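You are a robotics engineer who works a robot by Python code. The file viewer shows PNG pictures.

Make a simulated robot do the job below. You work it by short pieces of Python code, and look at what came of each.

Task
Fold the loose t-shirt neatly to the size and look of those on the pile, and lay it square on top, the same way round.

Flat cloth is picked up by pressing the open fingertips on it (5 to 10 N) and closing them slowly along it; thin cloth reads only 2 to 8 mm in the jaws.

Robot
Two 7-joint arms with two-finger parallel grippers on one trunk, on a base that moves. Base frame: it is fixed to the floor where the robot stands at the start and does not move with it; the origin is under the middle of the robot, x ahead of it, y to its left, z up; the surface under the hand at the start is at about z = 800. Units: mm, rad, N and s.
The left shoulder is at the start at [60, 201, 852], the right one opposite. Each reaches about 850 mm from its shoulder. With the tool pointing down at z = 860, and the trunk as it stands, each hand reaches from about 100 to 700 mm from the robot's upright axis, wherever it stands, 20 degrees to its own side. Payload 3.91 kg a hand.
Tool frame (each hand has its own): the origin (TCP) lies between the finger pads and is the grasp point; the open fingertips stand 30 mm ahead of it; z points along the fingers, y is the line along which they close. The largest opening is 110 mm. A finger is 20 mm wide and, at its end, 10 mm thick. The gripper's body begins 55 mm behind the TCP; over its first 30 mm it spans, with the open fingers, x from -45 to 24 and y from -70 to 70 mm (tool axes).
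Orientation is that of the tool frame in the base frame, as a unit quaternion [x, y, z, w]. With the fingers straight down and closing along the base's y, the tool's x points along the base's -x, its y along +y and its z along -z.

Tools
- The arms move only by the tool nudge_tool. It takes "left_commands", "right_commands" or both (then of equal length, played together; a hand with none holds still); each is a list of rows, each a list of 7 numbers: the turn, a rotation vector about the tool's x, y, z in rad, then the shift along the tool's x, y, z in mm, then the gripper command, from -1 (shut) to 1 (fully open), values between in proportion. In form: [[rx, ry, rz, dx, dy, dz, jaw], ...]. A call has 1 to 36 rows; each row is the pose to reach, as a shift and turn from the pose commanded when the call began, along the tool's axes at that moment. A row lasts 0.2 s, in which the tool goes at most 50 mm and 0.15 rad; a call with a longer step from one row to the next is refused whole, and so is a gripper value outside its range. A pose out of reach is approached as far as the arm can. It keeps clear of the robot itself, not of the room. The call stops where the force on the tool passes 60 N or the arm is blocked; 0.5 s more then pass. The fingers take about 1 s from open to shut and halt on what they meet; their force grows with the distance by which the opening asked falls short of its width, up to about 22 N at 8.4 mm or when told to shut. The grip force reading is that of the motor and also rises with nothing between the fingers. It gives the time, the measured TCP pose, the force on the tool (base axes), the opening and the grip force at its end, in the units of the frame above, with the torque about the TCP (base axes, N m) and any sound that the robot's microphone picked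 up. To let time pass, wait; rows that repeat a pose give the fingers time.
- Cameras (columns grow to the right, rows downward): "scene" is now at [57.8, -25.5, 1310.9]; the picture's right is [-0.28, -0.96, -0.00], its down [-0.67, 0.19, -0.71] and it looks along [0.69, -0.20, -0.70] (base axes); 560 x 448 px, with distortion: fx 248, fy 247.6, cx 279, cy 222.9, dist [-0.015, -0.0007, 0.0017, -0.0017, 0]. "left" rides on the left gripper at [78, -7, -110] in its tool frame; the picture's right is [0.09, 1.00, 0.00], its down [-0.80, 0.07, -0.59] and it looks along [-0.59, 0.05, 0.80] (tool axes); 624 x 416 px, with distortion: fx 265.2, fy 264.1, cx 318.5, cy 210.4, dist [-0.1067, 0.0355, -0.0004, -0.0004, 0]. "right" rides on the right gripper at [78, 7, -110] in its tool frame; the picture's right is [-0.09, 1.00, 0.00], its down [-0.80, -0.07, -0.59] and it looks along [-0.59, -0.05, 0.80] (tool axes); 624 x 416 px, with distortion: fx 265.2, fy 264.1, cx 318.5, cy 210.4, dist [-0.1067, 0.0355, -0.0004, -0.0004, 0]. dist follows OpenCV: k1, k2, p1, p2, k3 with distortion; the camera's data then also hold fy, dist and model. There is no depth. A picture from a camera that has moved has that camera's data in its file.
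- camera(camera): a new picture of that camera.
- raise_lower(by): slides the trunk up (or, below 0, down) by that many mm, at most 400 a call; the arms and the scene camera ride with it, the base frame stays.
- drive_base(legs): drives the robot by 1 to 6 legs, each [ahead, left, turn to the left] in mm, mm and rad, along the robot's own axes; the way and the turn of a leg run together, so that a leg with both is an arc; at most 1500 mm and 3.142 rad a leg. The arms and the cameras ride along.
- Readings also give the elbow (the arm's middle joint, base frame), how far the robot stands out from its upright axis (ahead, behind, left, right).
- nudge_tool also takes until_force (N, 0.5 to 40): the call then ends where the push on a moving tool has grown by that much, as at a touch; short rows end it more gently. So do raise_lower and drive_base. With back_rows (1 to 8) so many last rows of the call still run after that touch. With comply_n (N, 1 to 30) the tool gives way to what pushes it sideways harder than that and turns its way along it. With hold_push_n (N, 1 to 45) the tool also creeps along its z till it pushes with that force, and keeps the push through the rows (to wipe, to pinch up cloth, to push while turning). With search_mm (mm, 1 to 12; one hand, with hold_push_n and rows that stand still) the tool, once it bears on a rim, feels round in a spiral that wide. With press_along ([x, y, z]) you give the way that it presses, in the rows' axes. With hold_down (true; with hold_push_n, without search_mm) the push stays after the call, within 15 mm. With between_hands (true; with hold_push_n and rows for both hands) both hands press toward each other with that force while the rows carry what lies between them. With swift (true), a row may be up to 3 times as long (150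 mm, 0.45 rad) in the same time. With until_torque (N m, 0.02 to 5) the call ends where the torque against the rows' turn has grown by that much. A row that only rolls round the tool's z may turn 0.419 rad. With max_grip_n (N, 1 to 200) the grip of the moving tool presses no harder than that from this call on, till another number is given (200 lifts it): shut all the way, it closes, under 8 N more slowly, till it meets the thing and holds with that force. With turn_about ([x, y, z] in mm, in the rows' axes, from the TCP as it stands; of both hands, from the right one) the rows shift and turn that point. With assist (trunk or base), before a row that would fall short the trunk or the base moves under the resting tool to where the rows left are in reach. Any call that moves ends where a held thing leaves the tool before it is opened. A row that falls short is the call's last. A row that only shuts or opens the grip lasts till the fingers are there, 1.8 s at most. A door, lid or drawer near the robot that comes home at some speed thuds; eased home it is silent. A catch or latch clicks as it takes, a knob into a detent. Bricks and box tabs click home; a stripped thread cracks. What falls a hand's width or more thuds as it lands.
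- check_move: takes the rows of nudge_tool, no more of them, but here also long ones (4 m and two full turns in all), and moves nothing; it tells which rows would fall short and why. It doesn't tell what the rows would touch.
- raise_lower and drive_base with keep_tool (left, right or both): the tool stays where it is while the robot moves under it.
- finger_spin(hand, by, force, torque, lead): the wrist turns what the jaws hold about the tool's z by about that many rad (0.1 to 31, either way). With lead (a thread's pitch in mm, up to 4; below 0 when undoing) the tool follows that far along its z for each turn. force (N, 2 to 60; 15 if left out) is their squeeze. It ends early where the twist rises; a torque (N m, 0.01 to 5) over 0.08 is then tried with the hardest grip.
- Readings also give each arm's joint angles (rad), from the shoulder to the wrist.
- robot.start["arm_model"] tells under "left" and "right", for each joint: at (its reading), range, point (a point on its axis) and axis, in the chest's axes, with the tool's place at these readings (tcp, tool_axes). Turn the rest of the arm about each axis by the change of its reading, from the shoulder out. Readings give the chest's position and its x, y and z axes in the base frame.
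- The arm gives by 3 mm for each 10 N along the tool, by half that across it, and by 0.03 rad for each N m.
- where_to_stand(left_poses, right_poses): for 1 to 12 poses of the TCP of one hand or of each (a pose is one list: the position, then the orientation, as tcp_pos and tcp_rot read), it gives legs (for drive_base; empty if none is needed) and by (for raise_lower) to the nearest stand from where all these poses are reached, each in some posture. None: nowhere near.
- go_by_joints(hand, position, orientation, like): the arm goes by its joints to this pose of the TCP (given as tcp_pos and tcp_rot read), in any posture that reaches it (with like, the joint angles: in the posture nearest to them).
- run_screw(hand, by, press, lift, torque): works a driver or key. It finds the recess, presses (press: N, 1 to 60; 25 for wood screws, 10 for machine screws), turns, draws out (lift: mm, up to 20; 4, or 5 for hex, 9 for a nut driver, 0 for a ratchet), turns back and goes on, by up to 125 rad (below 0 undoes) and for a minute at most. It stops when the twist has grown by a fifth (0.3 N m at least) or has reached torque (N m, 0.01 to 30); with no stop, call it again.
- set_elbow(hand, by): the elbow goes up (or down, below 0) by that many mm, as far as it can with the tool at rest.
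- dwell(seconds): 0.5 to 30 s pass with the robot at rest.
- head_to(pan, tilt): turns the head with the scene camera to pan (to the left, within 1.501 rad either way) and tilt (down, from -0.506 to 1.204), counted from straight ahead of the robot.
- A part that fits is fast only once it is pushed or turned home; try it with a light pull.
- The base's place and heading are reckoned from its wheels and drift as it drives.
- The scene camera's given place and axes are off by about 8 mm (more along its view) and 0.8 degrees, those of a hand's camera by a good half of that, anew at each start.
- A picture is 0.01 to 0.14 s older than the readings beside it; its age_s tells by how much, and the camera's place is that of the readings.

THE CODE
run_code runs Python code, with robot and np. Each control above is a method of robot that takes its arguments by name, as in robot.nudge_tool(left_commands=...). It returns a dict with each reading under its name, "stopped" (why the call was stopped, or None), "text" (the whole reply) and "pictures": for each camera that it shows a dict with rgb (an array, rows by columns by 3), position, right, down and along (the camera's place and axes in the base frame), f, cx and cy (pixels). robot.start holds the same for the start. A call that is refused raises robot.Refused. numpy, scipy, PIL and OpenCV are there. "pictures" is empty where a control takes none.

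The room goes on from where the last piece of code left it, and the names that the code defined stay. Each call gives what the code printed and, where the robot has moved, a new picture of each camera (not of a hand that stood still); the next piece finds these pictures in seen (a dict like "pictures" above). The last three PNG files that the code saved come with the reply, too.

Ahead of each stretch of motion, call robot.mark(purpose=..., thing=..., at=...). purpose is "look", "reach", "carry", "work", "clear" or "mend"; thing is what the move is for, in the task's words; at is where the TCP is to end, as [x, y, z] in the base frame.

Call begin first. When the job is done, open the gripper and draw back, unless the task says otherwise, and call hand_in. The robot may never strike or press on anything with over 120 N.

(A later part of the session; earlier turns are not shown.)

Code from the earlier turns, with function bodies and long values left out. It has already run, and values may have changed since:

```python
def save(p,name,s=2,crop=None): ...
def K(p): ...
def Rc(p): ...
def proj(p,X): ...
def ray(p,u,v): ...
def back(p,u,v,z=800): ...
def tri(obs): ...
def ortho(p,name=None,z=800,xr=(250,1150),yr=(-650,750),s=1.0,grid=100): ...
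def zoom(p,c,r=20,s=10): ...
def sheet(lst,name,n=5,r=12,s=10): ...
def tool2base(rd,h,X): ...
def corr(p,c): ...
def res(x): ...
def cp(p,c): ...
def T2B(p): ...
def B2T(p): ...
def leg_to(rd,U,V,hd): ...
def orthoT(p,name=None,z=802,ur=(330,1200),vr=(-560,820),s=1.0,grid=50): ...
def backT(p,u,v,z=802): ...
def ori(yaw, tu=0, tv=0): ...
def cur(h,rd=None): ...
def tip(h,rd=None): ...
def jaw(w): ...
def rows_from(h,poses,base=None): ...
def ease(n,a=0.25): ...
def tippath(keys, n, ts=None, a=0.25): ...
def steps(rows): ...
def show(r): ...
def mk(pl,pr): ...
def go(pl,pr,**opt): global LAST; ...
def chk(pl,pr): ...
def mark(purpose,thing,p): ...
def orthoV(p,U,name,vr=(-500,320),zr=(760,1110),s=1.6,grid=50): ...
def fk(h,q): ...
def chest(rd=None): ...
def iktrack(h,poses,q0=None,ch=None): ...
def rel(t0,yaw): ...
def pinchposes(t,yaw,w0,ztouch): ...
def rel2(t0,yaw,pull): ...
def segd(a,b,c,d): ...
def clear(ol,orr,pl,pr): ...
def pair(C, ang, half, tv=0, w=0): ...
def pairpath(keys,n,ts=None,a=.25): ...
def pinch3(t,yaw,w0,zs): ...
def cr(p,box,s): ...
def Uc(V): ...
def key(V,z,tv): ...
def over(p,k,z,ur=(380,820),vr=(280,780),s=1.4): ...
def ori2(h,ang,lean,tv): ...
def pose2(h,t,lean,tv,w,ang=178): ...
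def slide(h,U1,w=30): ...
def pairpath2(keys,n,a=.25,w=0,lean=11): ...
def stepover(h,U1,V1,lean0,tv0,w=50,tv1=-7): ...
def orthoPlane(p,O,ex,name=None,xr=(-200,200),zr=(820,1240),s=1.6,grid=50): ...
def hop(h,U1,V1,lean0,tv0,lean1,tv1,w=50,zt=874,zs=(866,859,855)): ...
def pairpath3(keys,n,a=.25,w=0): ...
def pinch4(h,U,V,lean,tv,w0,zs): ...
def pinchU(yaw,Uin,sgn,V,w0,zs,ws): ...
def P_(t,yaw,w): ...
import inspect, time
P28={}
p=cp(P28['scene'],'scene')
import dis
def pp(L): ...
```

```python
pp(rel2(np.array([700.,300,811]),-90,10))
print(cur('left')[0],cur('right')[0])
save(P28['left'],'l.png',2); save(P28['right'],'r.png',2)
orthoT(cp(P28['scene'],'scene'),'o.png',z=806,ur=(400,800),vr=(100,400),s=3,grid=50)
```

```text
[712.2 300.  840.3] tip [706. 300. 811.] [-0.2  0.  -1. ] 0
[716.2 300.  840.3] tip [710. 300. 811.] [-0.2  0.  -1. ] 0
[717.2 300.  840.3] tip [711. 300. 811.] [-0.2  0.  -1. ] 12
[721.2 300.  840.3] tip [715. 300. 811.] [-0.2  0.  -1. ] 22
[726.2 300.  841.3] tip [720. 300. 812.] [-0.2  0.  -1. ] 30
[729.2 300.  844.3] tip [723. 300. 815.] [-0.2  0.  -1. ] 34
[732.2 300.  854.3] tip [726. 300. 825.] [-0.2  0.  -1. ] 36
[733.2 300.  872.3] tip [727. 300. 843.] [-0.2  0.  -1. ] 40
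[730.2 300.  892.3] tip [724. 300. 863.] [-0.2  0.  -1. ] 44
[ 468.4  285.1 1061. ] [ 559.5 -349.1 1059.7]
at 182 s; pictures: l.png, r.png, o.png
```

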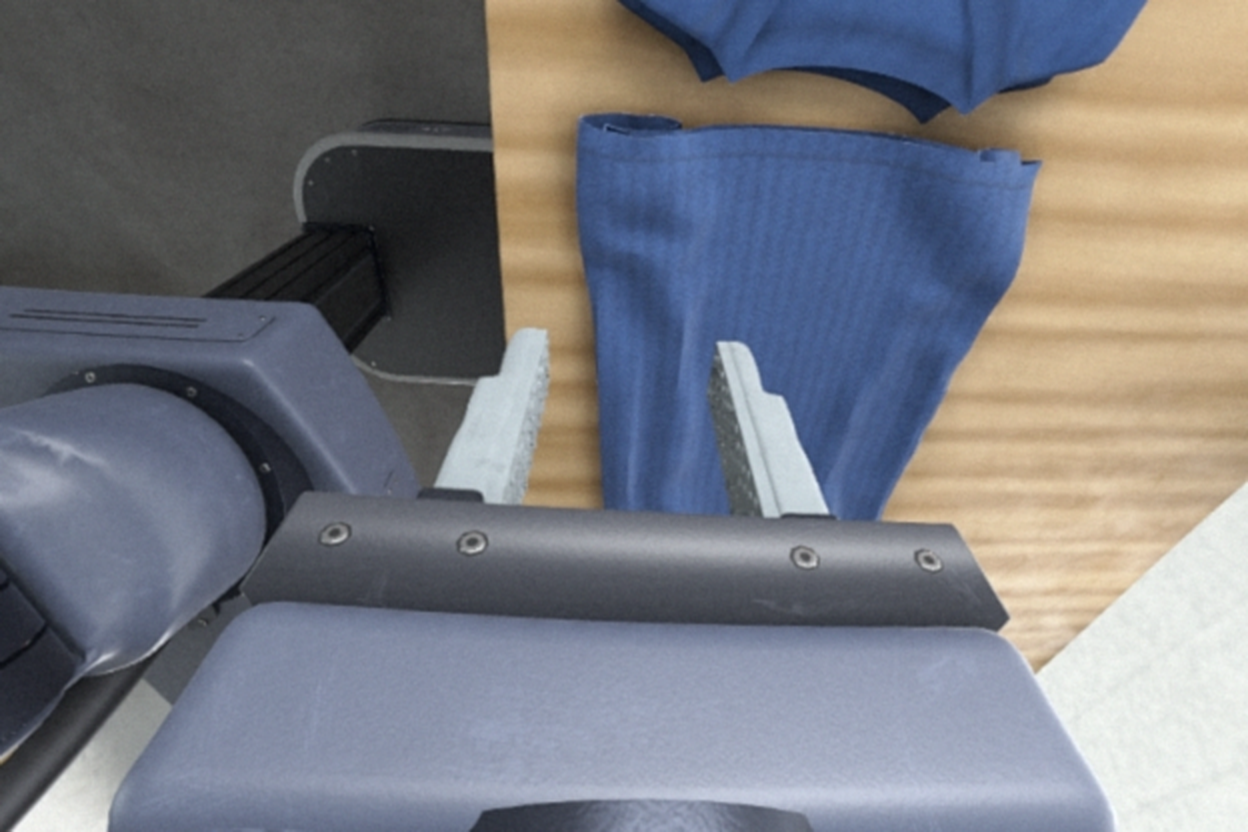

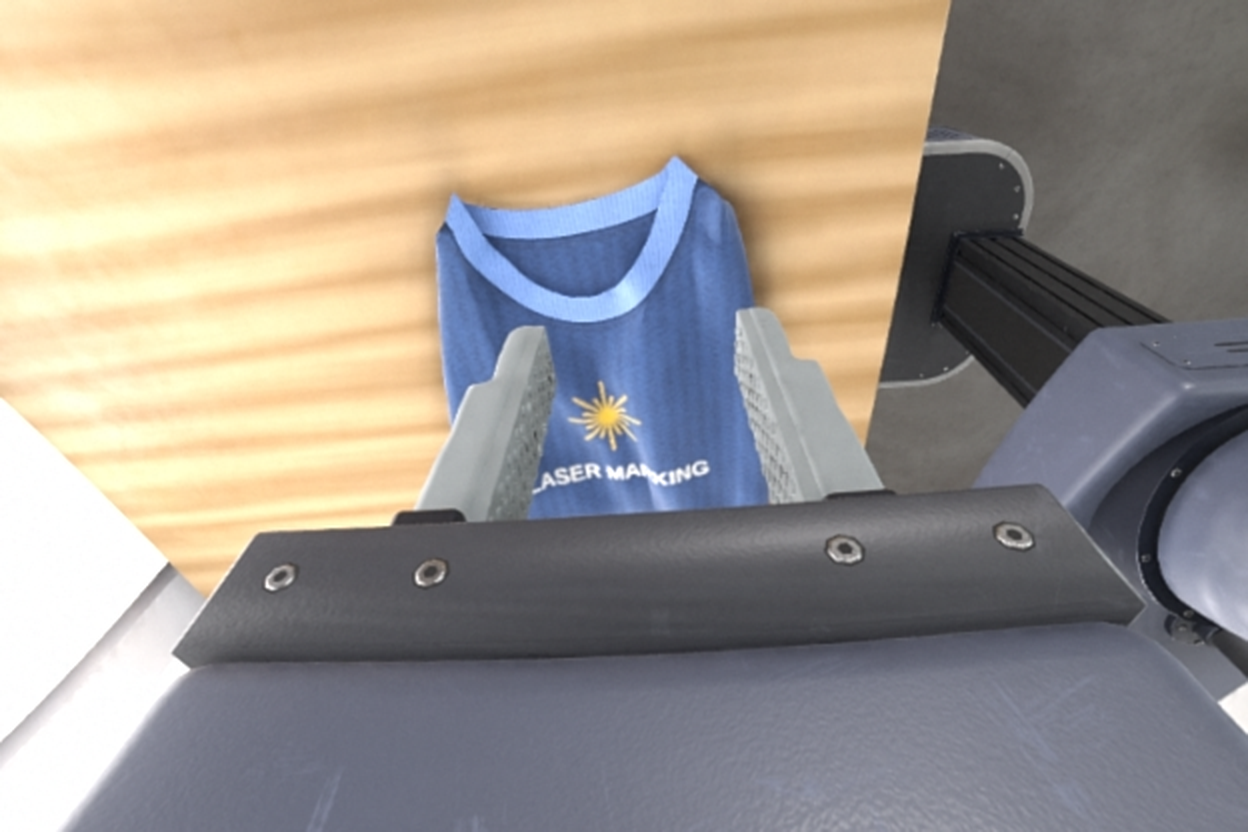

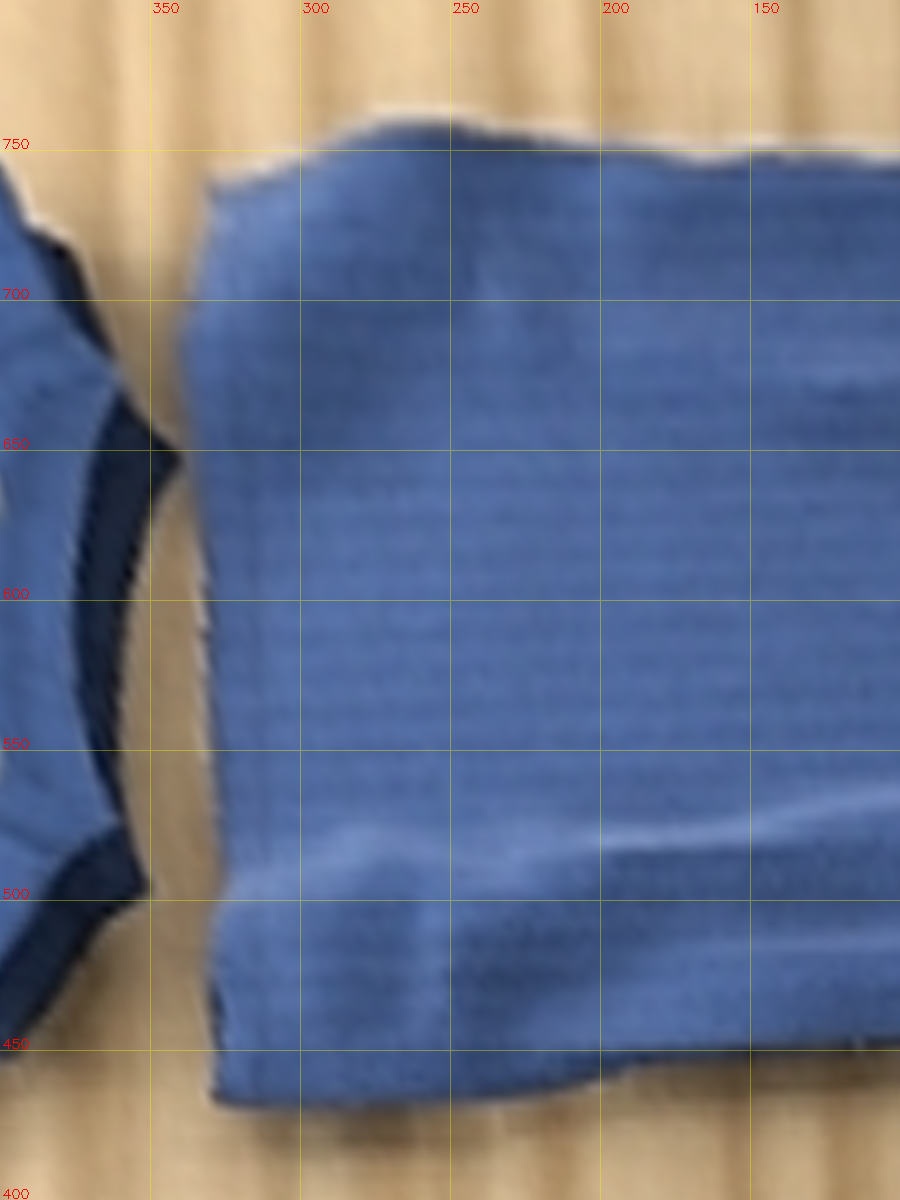

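```python
orthoT(cp(P28['right'],'right'),'r.png',z=810,ur=(440,760),vr=(-420,-80),s=3,grid=20)
orthoT(cp(P28['left'],'left'),'l.png',z=808,ur=(400,790),vr=(60,380),s=3,grid=20)
```

```text
at 182 s; pictures: r.png, l.png
```

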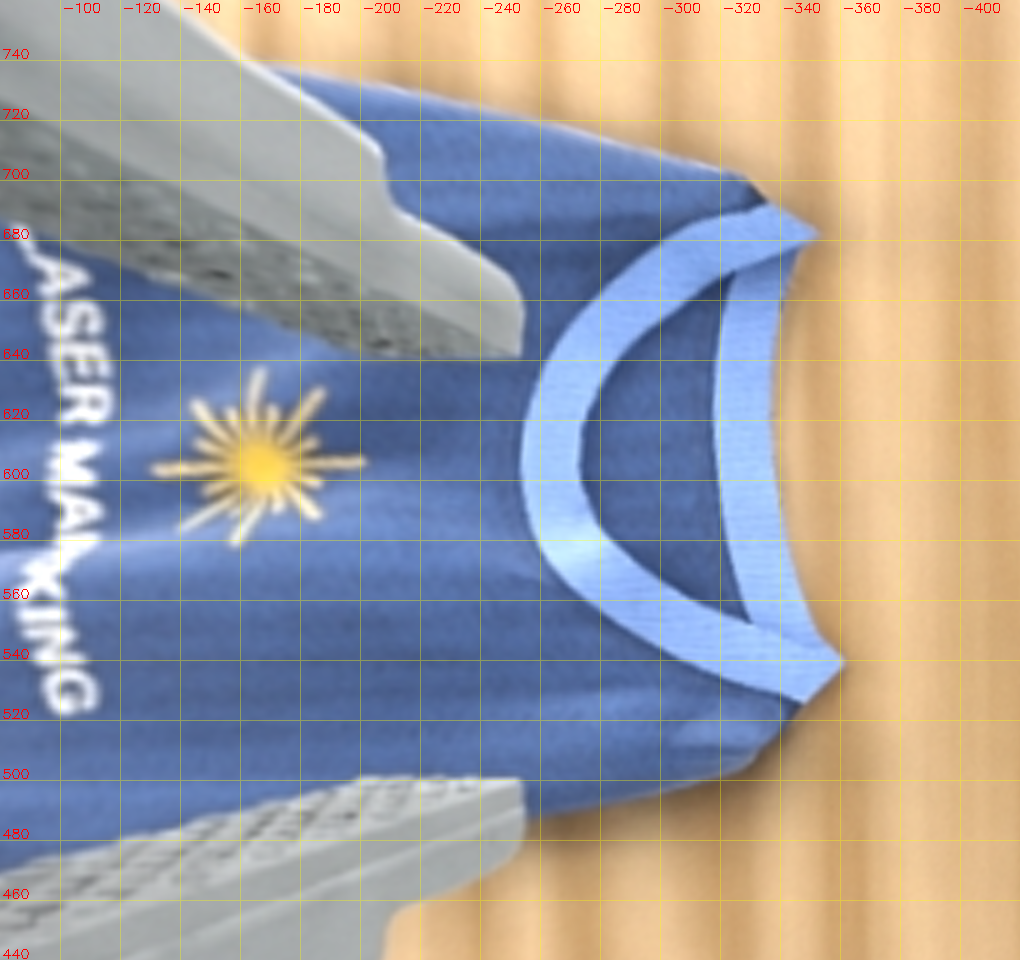

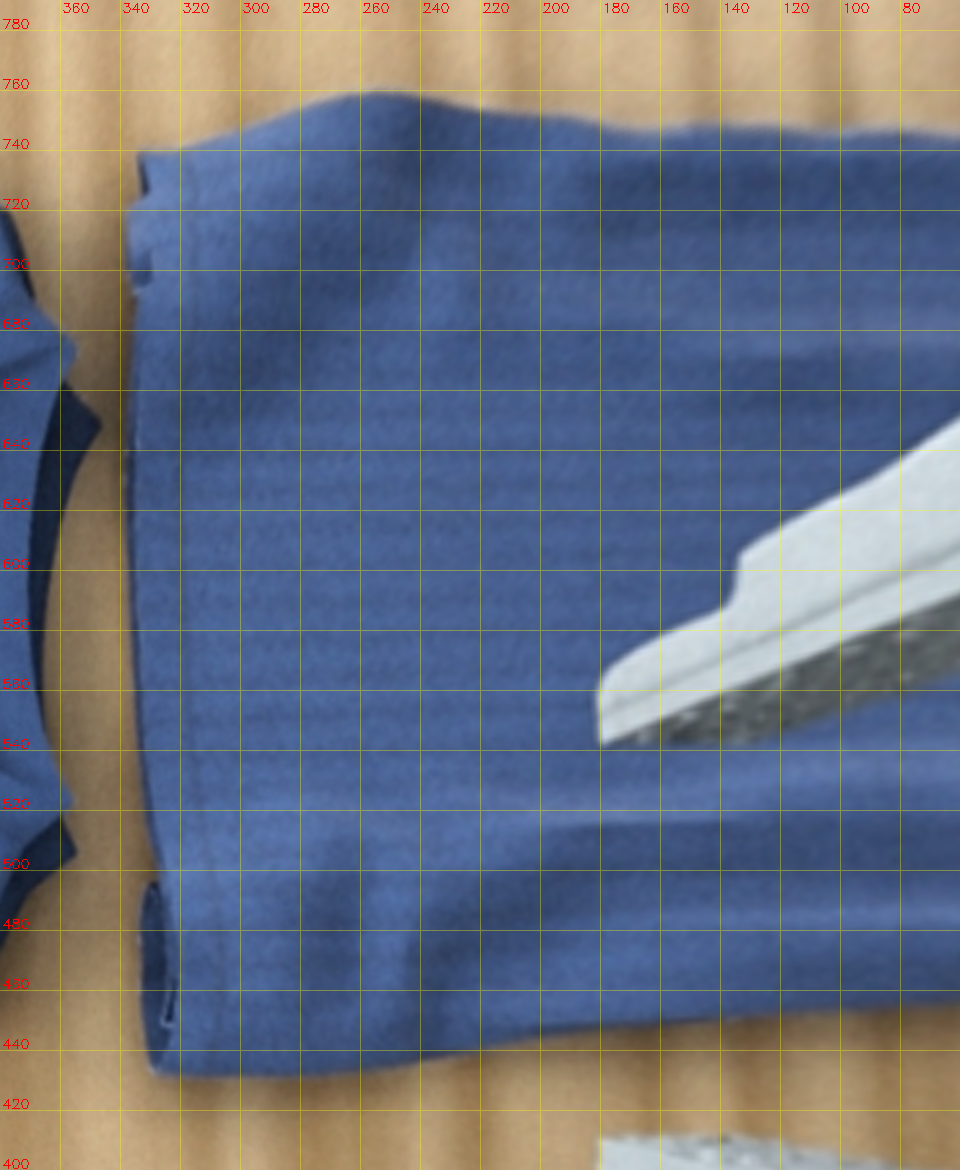

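```python
tl=tip('left'); tr_=tip('right')
print(tl,tr_)
pl=tippath([[*tl,-90,0,0,51],[472,303,860,-90,0,0,56],[472,303,818,-90,0,0,56]],8)
pr=tippath([[*tr_,90,0,0,52],[535,-318,860,90,0,0,56],[535,-318,816,90,0,0,56]],8)
pp(pl); pp(pr)
chk(pl,pr)
# reach of the hang
for zl,zr in [(1290,1260),(1330,1300)]:
  for U in (500,540):
    for tu in (0,20):
        r=robot.check_move(**mk([P_((U,263,zl),-90,0) if tu==0 else (np.array([U,263,zl])-ori(-90,tu,0).apply([0,0,30]),ori(-90,tu,0),0)],
                           [(np.array([U,-363,zr])-ori(90,tu,0).apply([0,0,30]),ori(90,tu,0),0)]))
        print(zl,U,tu,r['text'][:200])
```

```text
[ 468.4  285.2 1031. ] [ 559.6 -349.  1029.7]
[ 468.8  287.3 1049.9] tip [ 468.8  287.3 1019.9] [ 0.  0. -1.] 51.57398727643363
[ 469.7  291.9 1022.2] tip [469.7 291.9 992.2] [ 0.  0. -1.] 52.88351218684362
[470.7 296.6 988.5] tip [470.7 296.6 958.5] [ 0.  0. -1.] 54.208057729583935
[471.4 300.2 954.8] tip [471.4 300.2 924.8] [ 0.  0. -1.] 55.198851054085196
[471.9 302.3 921. ] tip [471.9 302.3 891. ] [ 0.  0. -1.] 55.81068014175923
[472.  303.  887.1] tip [472.  303.  857.1] [ 0.  0. -1.] 56.0
[472.  303.  859.2] tip [472.  303.  829.2] [ 0.  0. -1.] 56.0
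[472. 303. 848.] tip [472. 303. 818.] [ 0.  0. -1.] 56.0
[ 556.8 -345.5 1048.8] tip [ 556.8 -345.5 1018.8] [ 0.  0. -1.] 52.460949734122075
[ 550.3 -337.3 1021.4] tip [ 550.3 -337.3  991.4] [ 0.  0. -1.] 53.5129493055819
[ 543.8 -329.   987.9] tip [ 543.8 -329.   957.9] [ 0.  0. -1.] 54.57675542880002
[ 538.9 -322.9  954.1] tip [ 538.9 -322.9  924.1] [ 0.  0. -1.] 55.37068363644027
[ 535.9 -319.1  920.1] tip [ 535.9 -319.1  890.1] [ 0.  0. -1.] 55.856846407701525
[ 535. -318.  886.] tip [ 535. -318.  856.] [ 0.  0. -1.] 56.0
[ 535.  -318.   857.5] tip [ 535.  -318.   827.5] [ 0.  0. -1.] 56.0
[ 535. -318.  846.] tip [ 535. -318.  816.] [ 0.  0. -1.] 56.0
[(np.float64(34.0), 0.004), (np.float64(35.1), 0.006)]
every row is in reach
1290 500 0 every row is in reach
1290 500 20 every row is in reach
1290 540 0 every row is in reach
1290 540 20 every row is in reach
1330 500 0 every row is in reach
1330 500 20 every row is in reach
1330 540 0 every row is in reach
1330 540 20 every row is in reach
at 182 s; pictures: scene
```

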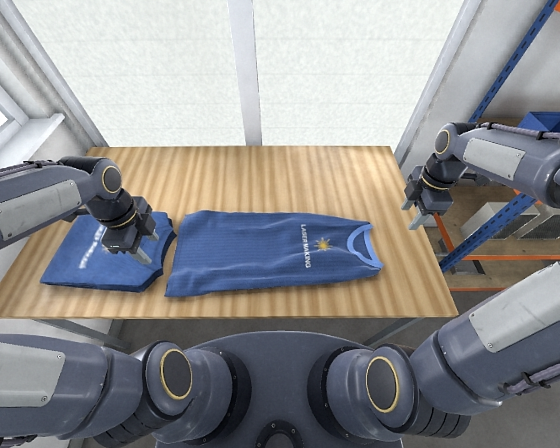

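```python
mark('mend','loose t-shirt: near fold, at shoulder and hem',(535,-318,835))
pl=tippath([[*tl,-90,0,0,51],[472,303,860,-90,0,0,56],[472,303,813,-90,0,0,56]],8)
pr=tippath([[*tr_,90,0,0,52],[535,-318,860,90,0,0,56],[535,-318,812,90,0,0,56]],8)
r=go(pl,pr)
r=go(pinch3((472,303),-90,56,[812,811,811]),pinch3((535,-318),90,56,[811,810,810]),hold_push_n=8)
```

```text
t 184.5 stopped: None
left tip [472.8 302.8 812.5] z-axis [-0.  0. -1.] x-axis [0. 1. 0.] F [-0.2 -0.1  0.2] w 54.5 gf 0.0 elbow [ 370.  347. 1340.] q [0.367, 0.6, -0.072, 2.161, -0.894, 0.365, -1.154]
right tip [ 535.1 -318.8  811.6] z-axis [ 0. -0. -1.] x-axis [-0. -1.  0.] F [ 0.3  0.6 -0.6] w 54.9 gf 0.0 elbow [ 406. -340. 1332.] q [0.171, 0.7, -0.19, 1.969, -0.532, 0.424, -1.4]
t 190.8 stopped: None
left tip [472.6 302.5 804.3] z-axis [ 0. -0. -1.] x-axis [ 0.  1. -0.] F [ 1.  -0.3  7.8] w 8.0 gf 20.3 elbow [ 377.  346. 1335.] q [0.36, 0.625, -0.094, 2.159, -0.916, 0.323, -1.134]
right tip [ 534.9 -317.9  804. ] z-axis [ 0.  0. -1.] x-axis [-0. -1. -0.] F [-1.1  0.1  8. ] w 4.8 gf 22.0 elbow [ 412. -340. 1326.] q [0.175, 0.723, -0.194, 1.963, -0.538, 0.405, -1.395]
at 191 s; pictures: scene, right, left
```

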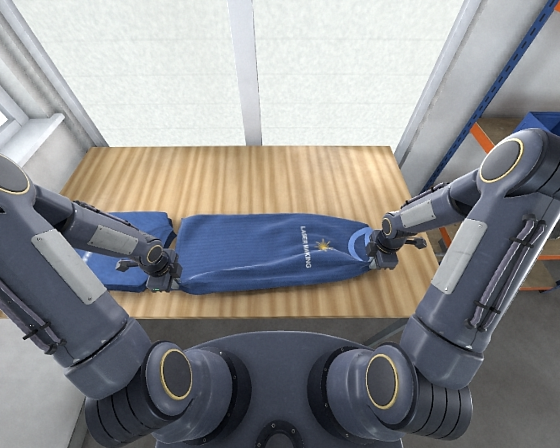

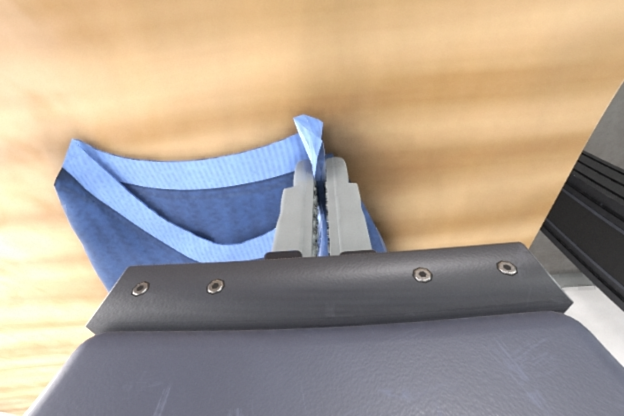

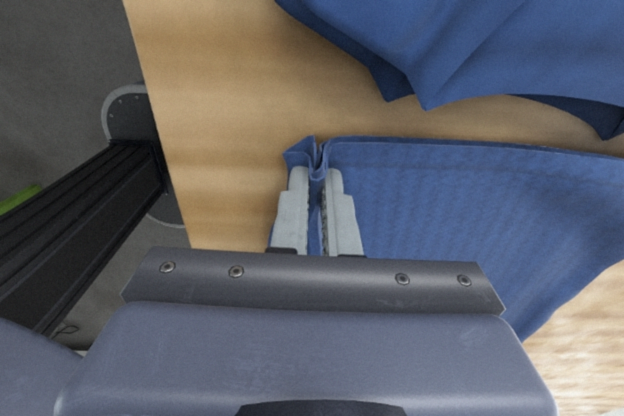

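```python
mark('mend','loose t-shirt: hang it so that the far side falls open',(510,-362,1288))
tl=tip('left'); tr_=tip('right')
ts=[0,0.1,0.45,1]
pl=tippath([[*tl,-90,0,0,0],[474,303,852,-90,0,0,0],[490,288,1025,-90,0,0,0],[510,268,1290,-90,0,0,0]],20,ts=ts)
pr=tippath([[*tr_,90,0,0,0],[534,-321,850,90,0,0,0],[523,-341,1010,90,0,0,0],[510,-363,1258,90,0,0,0]],20,ts=ts)
print([round(np.linalg.norm(a[0]-b[0])) for a,b in zip(pl,pr)])
chk(pl,pr)
r=go(pl,pr)
```

```text
[624, 625, 626, 628, 629, 630, 630, 630, 630, 630, 631, 631, 631, 631, 632, 632, 632, 632, 632, 632]
[(np.float64(32.0), 0.008), (np.float64(29.4), 0.003)]
every row is in reach
t 195.6 stopped: None
left tip [ 510.7  268.4 1286.9] z-axis [-0. -0. -1.] x-axis [ 0.  1. -0.] F [-0.  -1.4 -0.8] w 7.7 gf 20.0 elbow [ 218.  306. 1417.] q [0.155, 0.079, 0.401, 1.215, -0.387, 1.918, -1.447]
right tip [ 511.7 -363.3 1255.7] z-axis [ 0.  0. -1.] x-axis [ 0. -1.  0.] F [ 0.6  1.1 -0.7] w 4.7 gf 21.6 elbow [ 208. -333. 1418.] q [0.045, 0.049, 0.035, 1.265, -0.361, 1.806, -1.677]
at 196 s; pictures: scene, right, left
```

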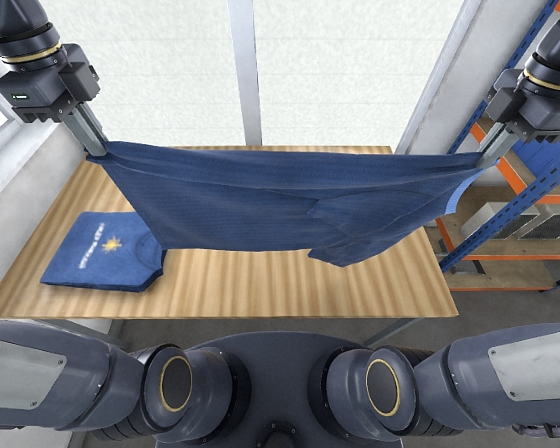

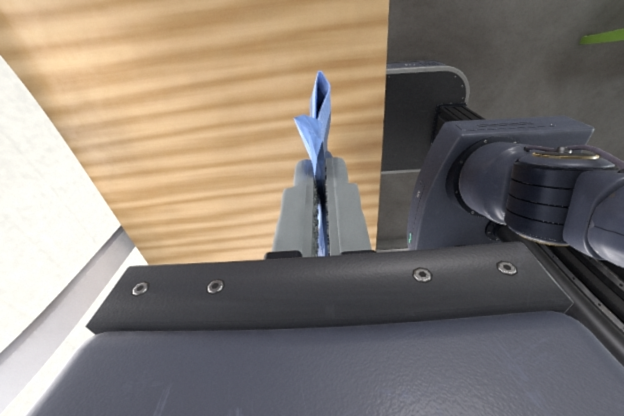

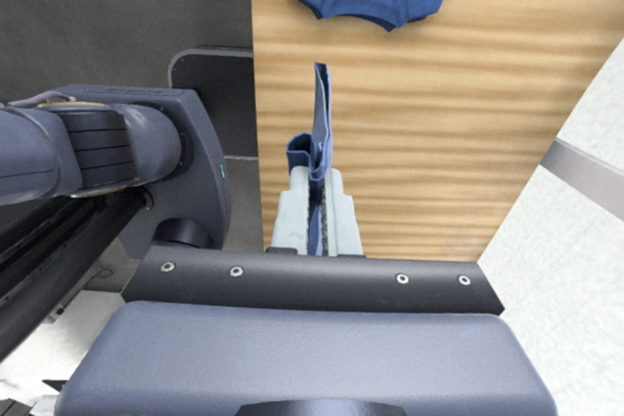

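```python
P29=dict(seen)
from PIL import Image, ImageDraw
import cv2
def hangview(p,U,name,vr=(-480,380),zr=(780,1320),s=1.5,grid=50):
    Vs=np.arange(vr[1],vr[0],-1/s); Zs=np.arange(zr[1],zr[0],-1/s)
    VV,ZZ=np.meshgrid(Vs,Zs)
    X=np.stack([np.full_like(VV,U),VV,ZZ],-1).reshape(-1,3)
    o=T2B(np.zeros(3)); M=np.array([T2B(np.eye(3)[i])-o for i in range(3)])
    XB=X@M+o
    Rm=np.array([p['right'],p['down'],p['along']],float)
    Xc=(XB-np.array(p['position']))@Rm.T
    Km=np.array([[p['f'],0,p['cx']],[0,p.get('fy',p['f']),p['cy']],[0,0,1.]])
    uv,_=cv2.projectPoints(Xc.reshape(-1,1,3),np.zeros(3),np.zeros(3),Km,np.array(p['dist'],float))
    uv=uv.reshape(*VV.shape,2).astype(np.float32)
    im=cv2.remap(np.asarray(p['rgb']),uv[...,0],uv[...,1],cv2.INTER_CUBIC)
    I=Image.fromarray(im); d=ImageDraw.Draw(I,'RGBA')
    for v in range(int(np.ceil(vr[0]/grid))*grid,vr[1]+1,grid):
        x=(vr[1]-v)*s; d.line([x,0,x,I.size[1]],fill=(255,255,0,90)); d.text((x+2,2),str(v),fill=(255,0,0))
    for z in range(int(np.ceil(zr[0]/grid))*grid,zr[1]+1,grid):
        y=(zr[1]-z)*s; d.line([0,y,I.size[0],y],fill=(255,255,0,90)); d.text((2,y+2),str(z),fill=(255,0,0))
    I.save(name)
hangview(cp(P29['scene'],'scene'),511,'h.png')
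save(P29['scene'],'s.png',3,crop=(60,110,520,300))
```

```text
at 196 s; pictures: h.png, s.png
```

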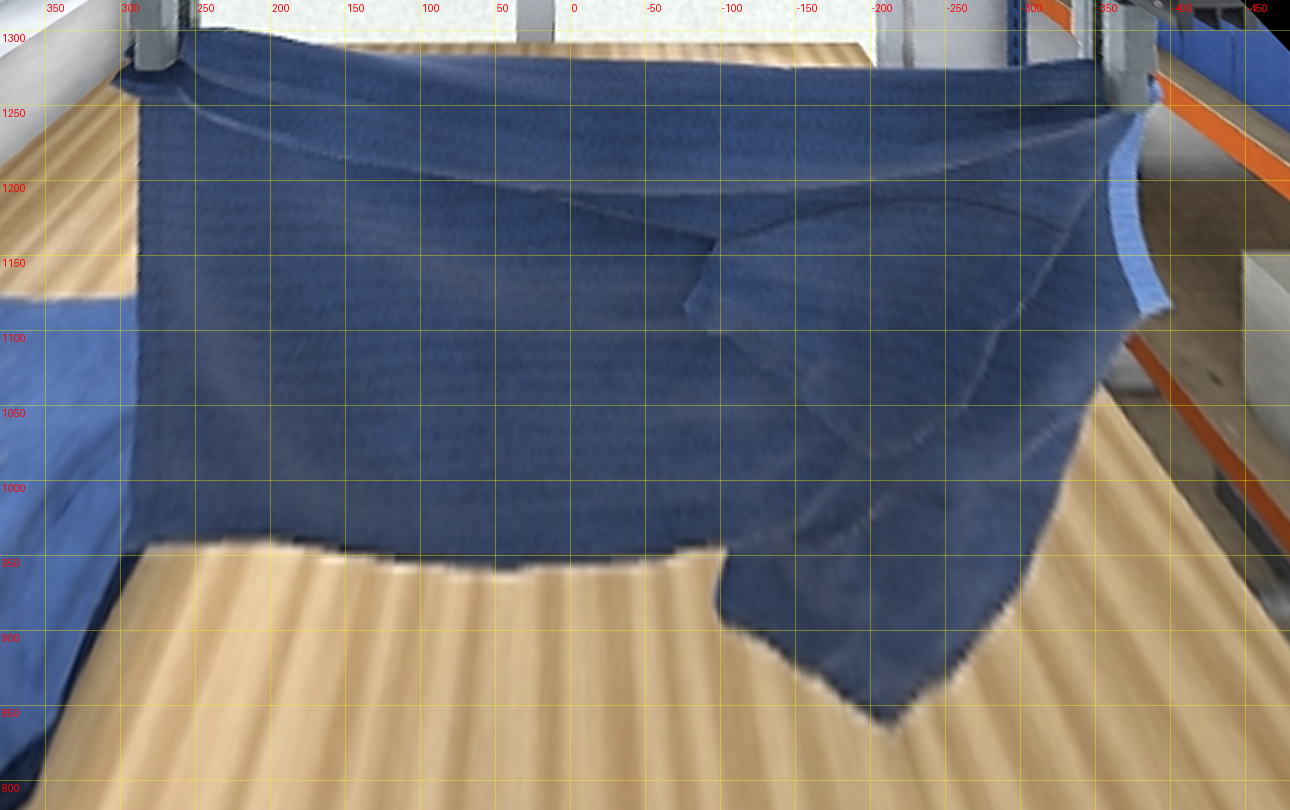

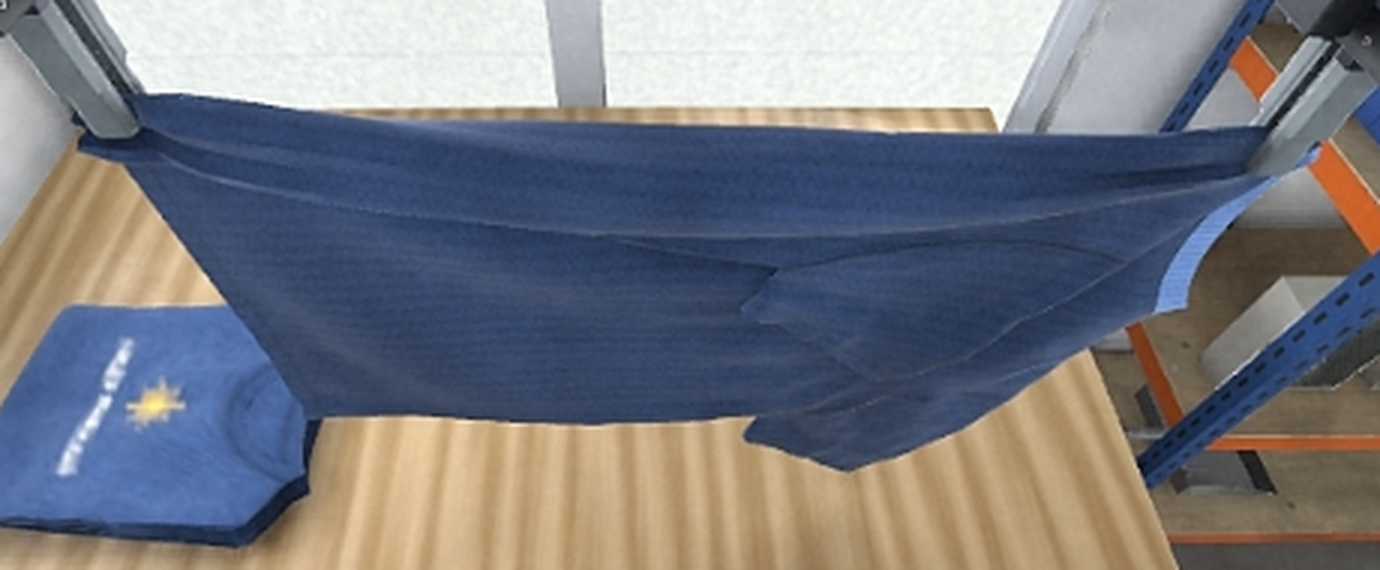

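```python
mark('work','loose t-shirt: lay the far sleeve and side as the under flap',(757,-363,1020))
tl=tip('left'); tr_=tip('right')
ts=[0,0.13,0.57,1]
pl=tippath([[*tl,-90,0,0,0],[528,268,1254,-90,0,0,0],[648,268,1136,-90,0,0,0],[762,268,1020,-90,0,0,0]],17,ts=ts)
pr=tippath([[*tr_,90,0,0,0],[528,-363,1224,90,0,0,0],[648,-363,1106,90,0,0,0],[762,-363,990,90,0,0,0]],17,ts=ts)
chk(pl,pr)
r=go(pl,pr)
```

```text
[(np.float64(30.5), 0.006), (np.float64(30.8), 0.007)]
every row is in reach
t 199.9 stopped: None
left tip [ 761.5  270.8 1019.6] z-axis [-0.  0. -1.] x-axis [-0.  1.  0.] F [-0.1 -1.6 -0.5] w 7.7 gf 19.6 elbow [ 449.  302. 1289.] q [0.173, 0.881, 0.311, 0.848, -0.593, 1.466, -1.461]
right tip [ 761.  -363.6  989.2] z-axis [-0.  0. -1.] x-axis [-0. -1. -0.] F [ 0.4  1.8 -0.5] w 4.7 gf 22.1 elbow [ 453. -329. 1284.] q [0.164, 0.901, -0.005, 0.806, -0.346, 1.384, -1.682]
at 200 s; pictures: scene, right, left
```

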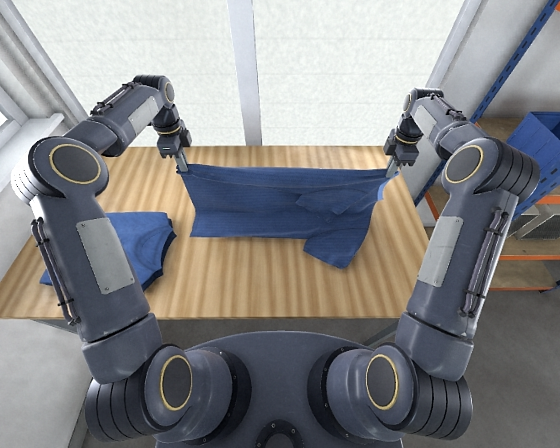

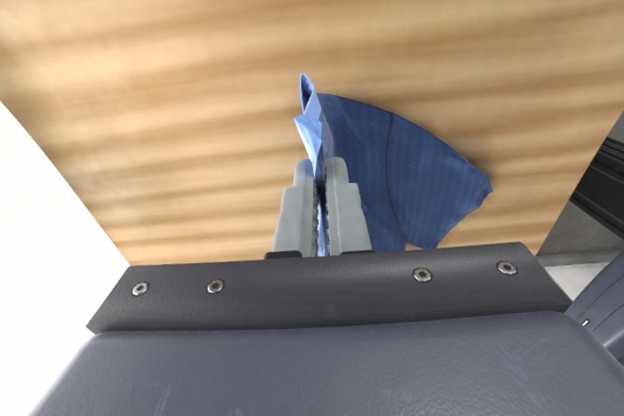

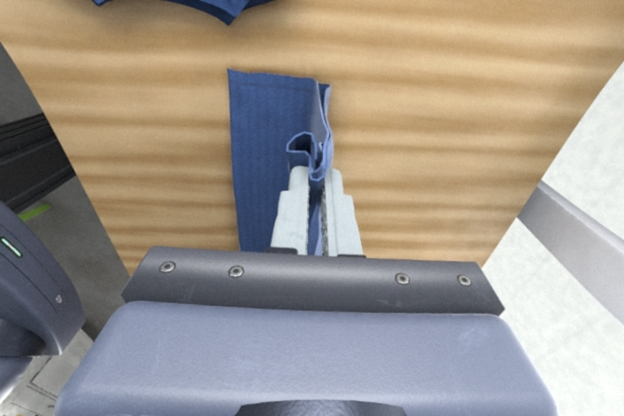

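```python
P30=dict(seen)
orthoT(cp(P30['scene'],'scene'),'o.png',z=803,ur=(450,820),vr=(-450,380),s=1.6,grid=25)
orthoT(cp(P30['left'],'left'),'l.png',z=803,ur=(560,820),vr=(-50,360),s=2.5,grid=20)
orthoT(cp(P30['right'],'right'),'r.png',z=803,ur=(460,820),vr=(-420,-50),s=2.5,grid=20)
```

```text
at 200 s; pictures: o.png, l.png, r.png
```

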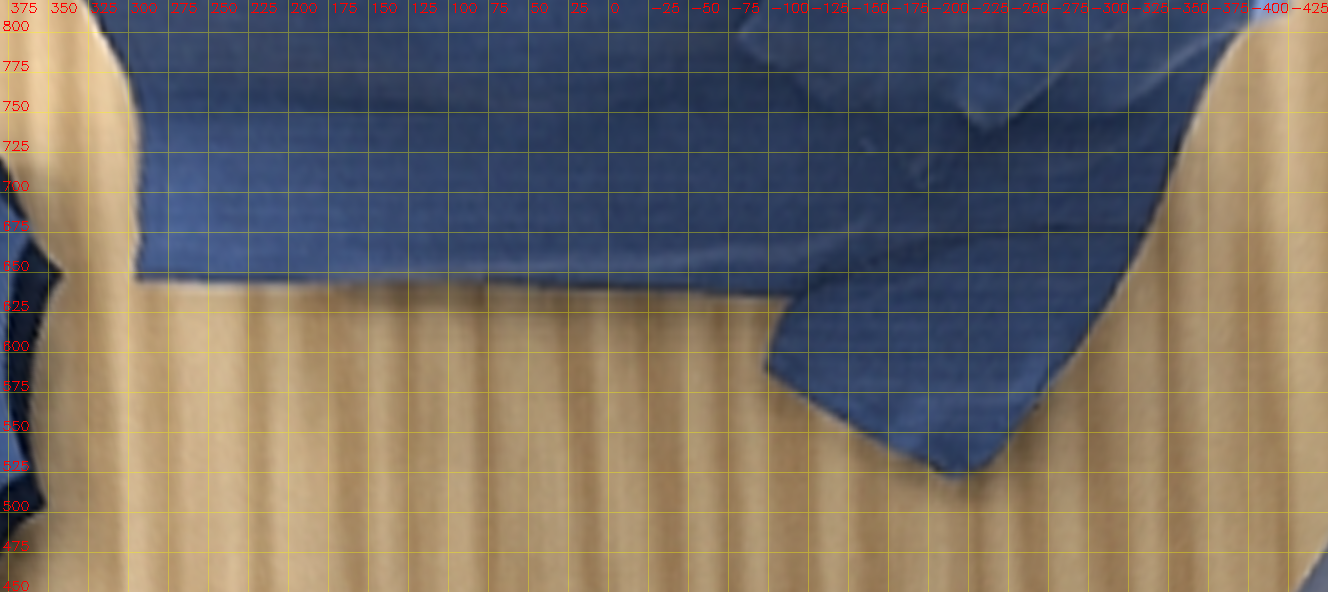

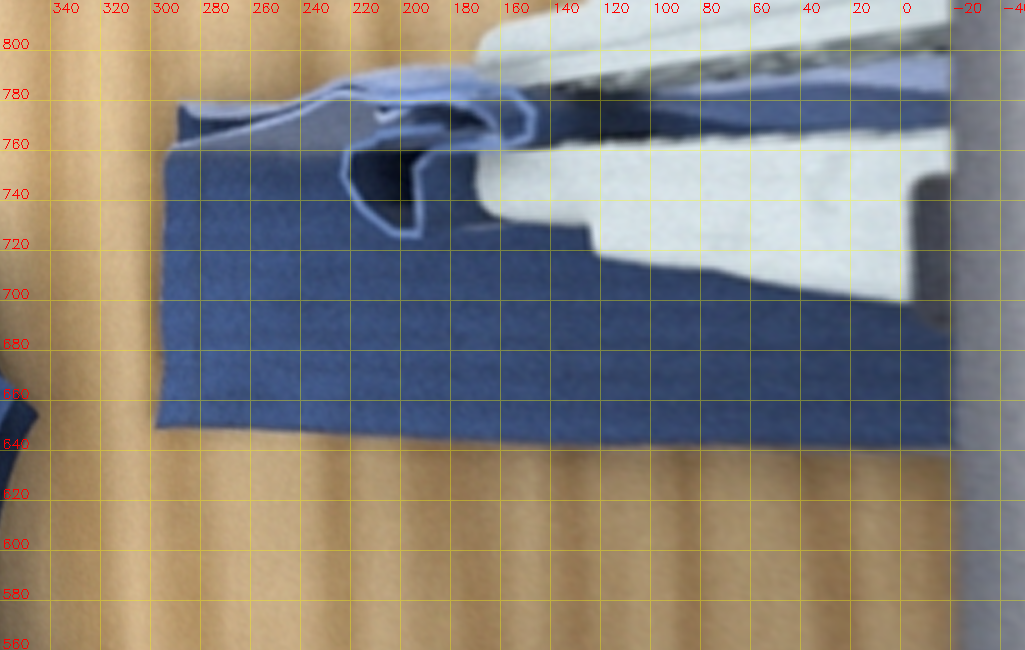

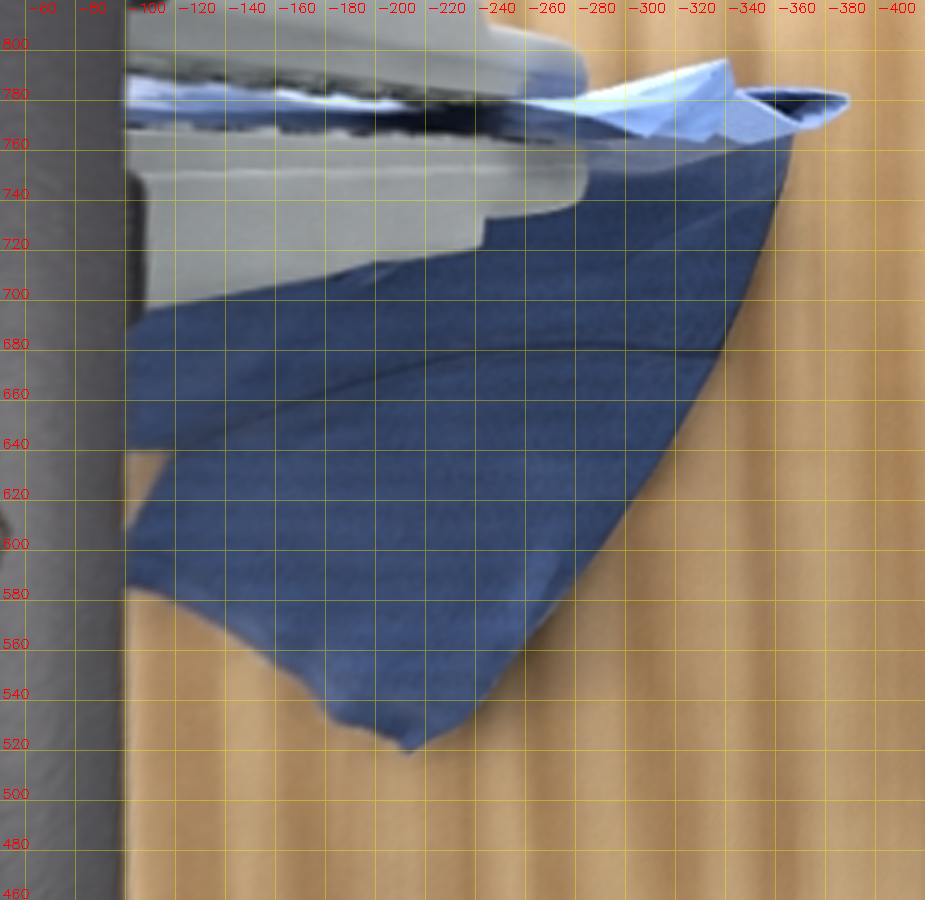

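```python
mark('work','loose t-shirt: lay the body back over the far flap',(553,-359,843))
tl=tip('left'); tr_=tip('right')
ts=[0,0.45,0.88,1]
pl=tippath([[*tl,-90,0,0,0],[655,269,930,-90,6,0,0],[562,268,834,-90,12,0,0],[542,268,816,-90,12,0,0]],15,ts=ts)
pr=tippath([[*tr_,90,0,0,0],[660,-363,905,90,6,0,0],[576,-361,828,90,12,0,0],[558,-360,814,90,12,0,0]],15,ts=ts)
chk(pl,pr)
r=go(pl,pr)
```

```text
[(np.float64(28.5), 0.027), (np.float64(25.1), 0.027)]
every row is in reach
t 203.7 stopped: None
left tip [542.4 268.4 816.5] z-axis [ 0.2 -0.  -1. ] x-axis [ 0.  1. -0.] F [ 0.3 -0.7 -0.3] w 7.6 gf 19.5 elbow [ 398.  302. 1343.] q [0.126, 0.661, -0.22, 2.131, -1.164, 0.143, -0.75]
right tip [ 558.2 -360.6  814.5] z-axis [ 0.2  0.  -1. ] x-axis [ 0. -1. -0.] F [ 1.   0.7 -0.1] w 4.7 gf 21.9 elbow [ 388. -364. 1334.] q [0.29, 0.653, -0.204, 1.998, -0.55, 0.188, -1.515]
at 204 s; pictures: scene, right, left
```

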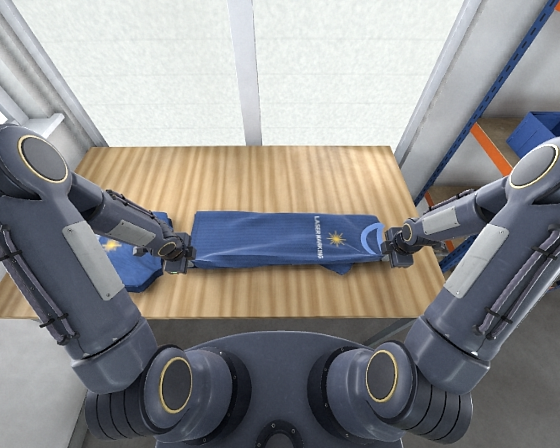

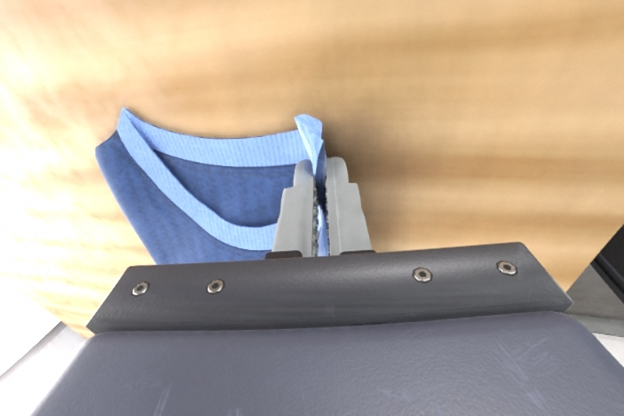

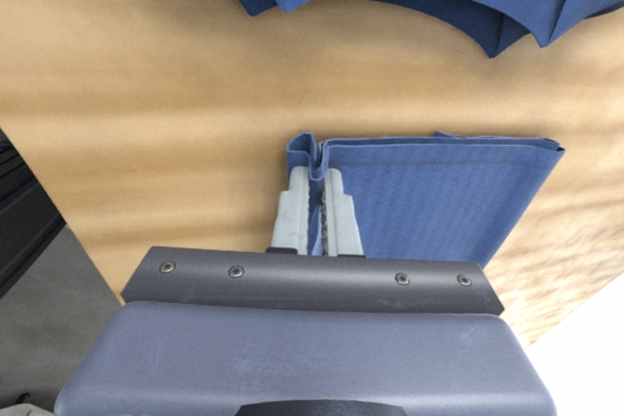

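```python
P31=dict(seen)
orthoT(cp(P31['scene'],'scene'),'o.png',z=806,ur=(450,820),vr=(-450,380),s=1.6,grid=25)
orthoT(cp(P31['left'],'left'),'l.png',z=806,ur=(500,820),vr=(100,360),s=2.5,grid=20)
orthoT(cp(P31['right'],'right'),'r.png',z=806,ur=(500,820),vr=(-440,-180),s=2.5,grid=20)
```

```text
at 204 s; pictures: o.png, l.png, r.png
```

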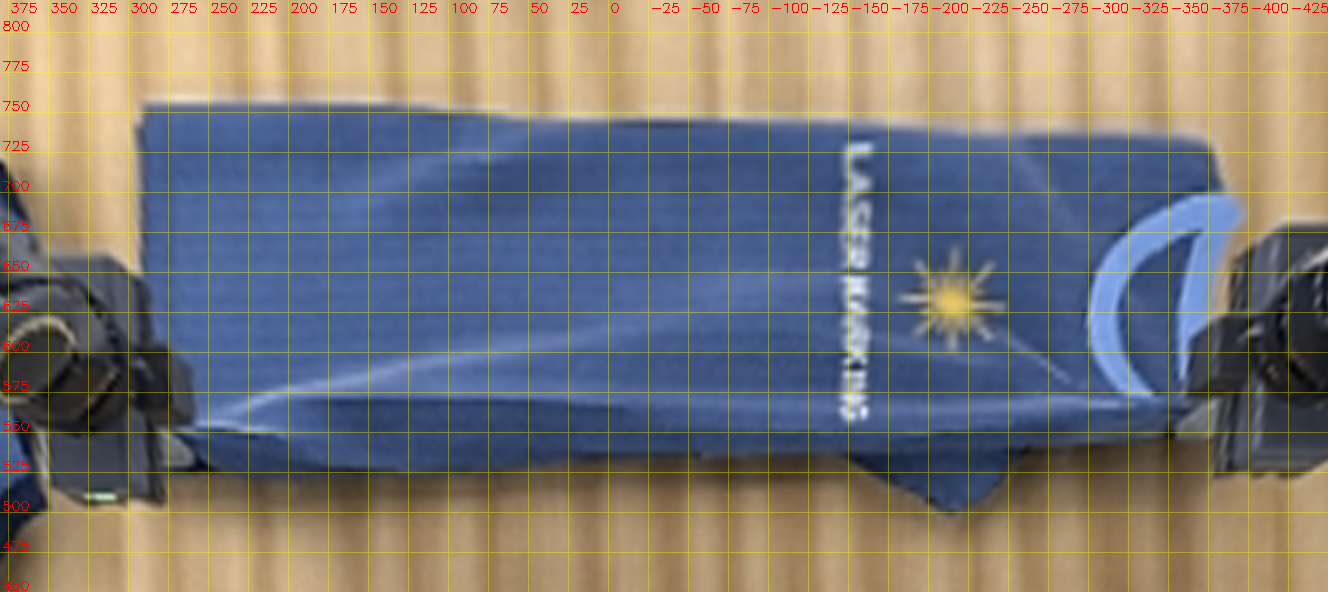

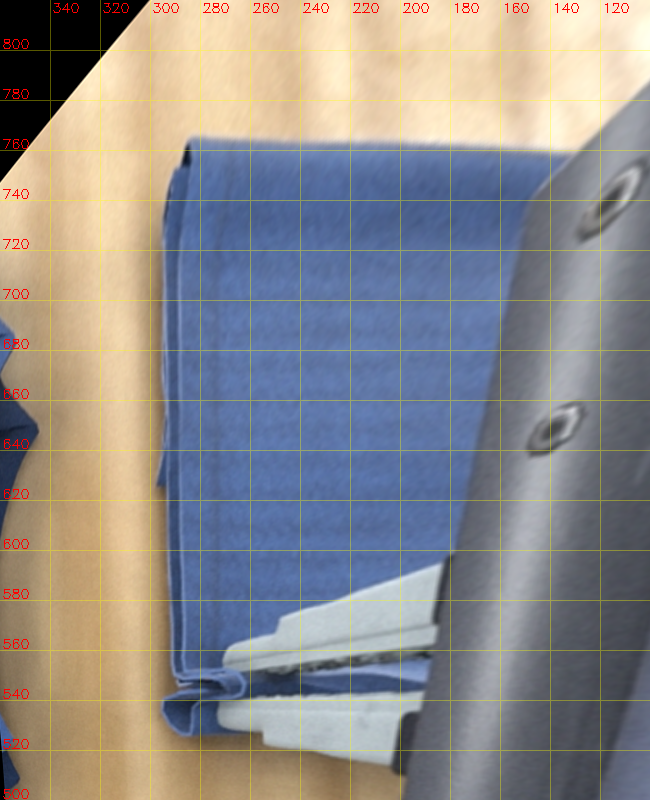

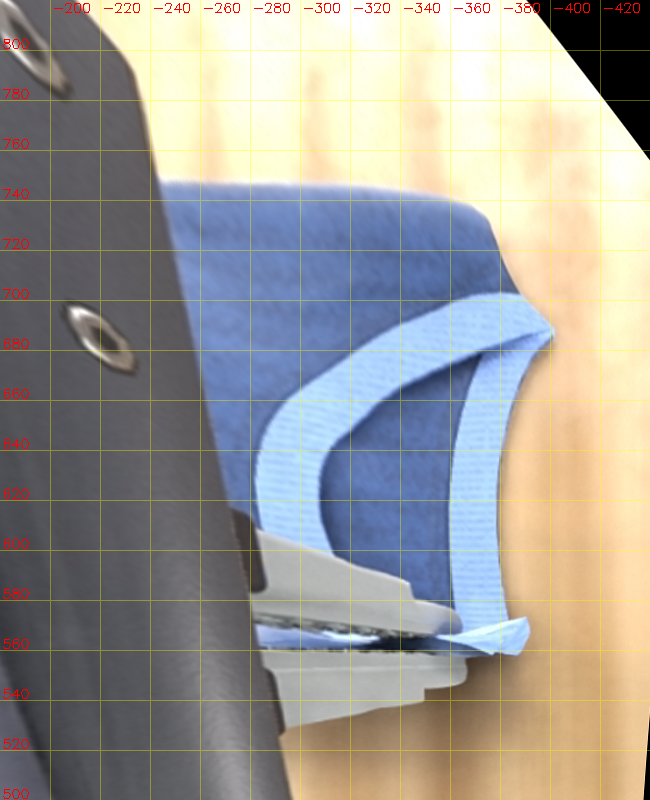

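```python
tl=tip('left'); tr_=tip('right')
def up_path(X,tu,n=22):
    ts=[0,0.38,0.72,1]
    pl=tippath([[*tl,-90,12,0,0],[705,271,1020,-90,14,0,0],[800,273,1190,-90,tu-8,0,0],[X,274,1275,-90,tu,0,0]],n,ts=ts)
    pr=tippath([[*tr_,90,12,0,0],[705,-364,995,90,14,0,0],[800,-365,1162,90,tu-8,0,0],[X,-366,1246,90,tu,0,0]],n,ts=ts)
    return pl,pr
for X,tu in [(890,30),(890,40),(890,50),(870,40)]:
    print(X,tu); chk(*up_path(X,tu))
```

```text
890 30
[(np.float64(39.6), 0.029), (np.float64(35.3), 0.029)]
left hand would fall short: row 18, 19, 20, 21, 22 (row 18: joint 4 at its end (1 is at the shoulder); short by 20.0 mm and 0.017 rad; no clear posture reaches the last pose from here; it does with the base 200.0 mm ahead and 0.0 to the left; it does with the tool turned by [-0.07, -0.524, 0.0] rad about the base axes; with assist the robot looks for a place from which the rows are in reach)
right hand would fall short: row 18, 19, 20, 21, 22 (row 18: joint 4 at its end (1 is at the shoulder); short by 15.0 mm and 0.017 rad; no clear posture reaches the last pose from here; it does with the base 200.0 mm ahead and 0.0 to the left; it does with the tool turned by [-0.07, -0.524, 0.0] rad about the base axes; with assist the robot looks for a place from which the rows are in reach)
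890 40
[(np.float64(39.6), 0.069), (np.float64(35.3), 0.069)]
left hand would fall short: row 22 (row 22: joint 4 at its end (1 is at the shoulder); short by 5.0 mm and 0.0 rad; no clear posture reaches the last pose from here; it does with the base 100.0 mm ahead and 0.0 to the left; it does with the tool turned by [-0.035, -0.262, 0.0] rad about the base axes; with assist the robot looks for a place from which the rows are in reach)
890 50
[(np.float64(39.6), 0.11), (np.float64(35.3), 0.11)]
every row is in reach
870 40
[(np.float64(39.6), 0.069), (np.float64(35.3), 0.069)]
every row is in reach
at 204 s; pictures: scene
```

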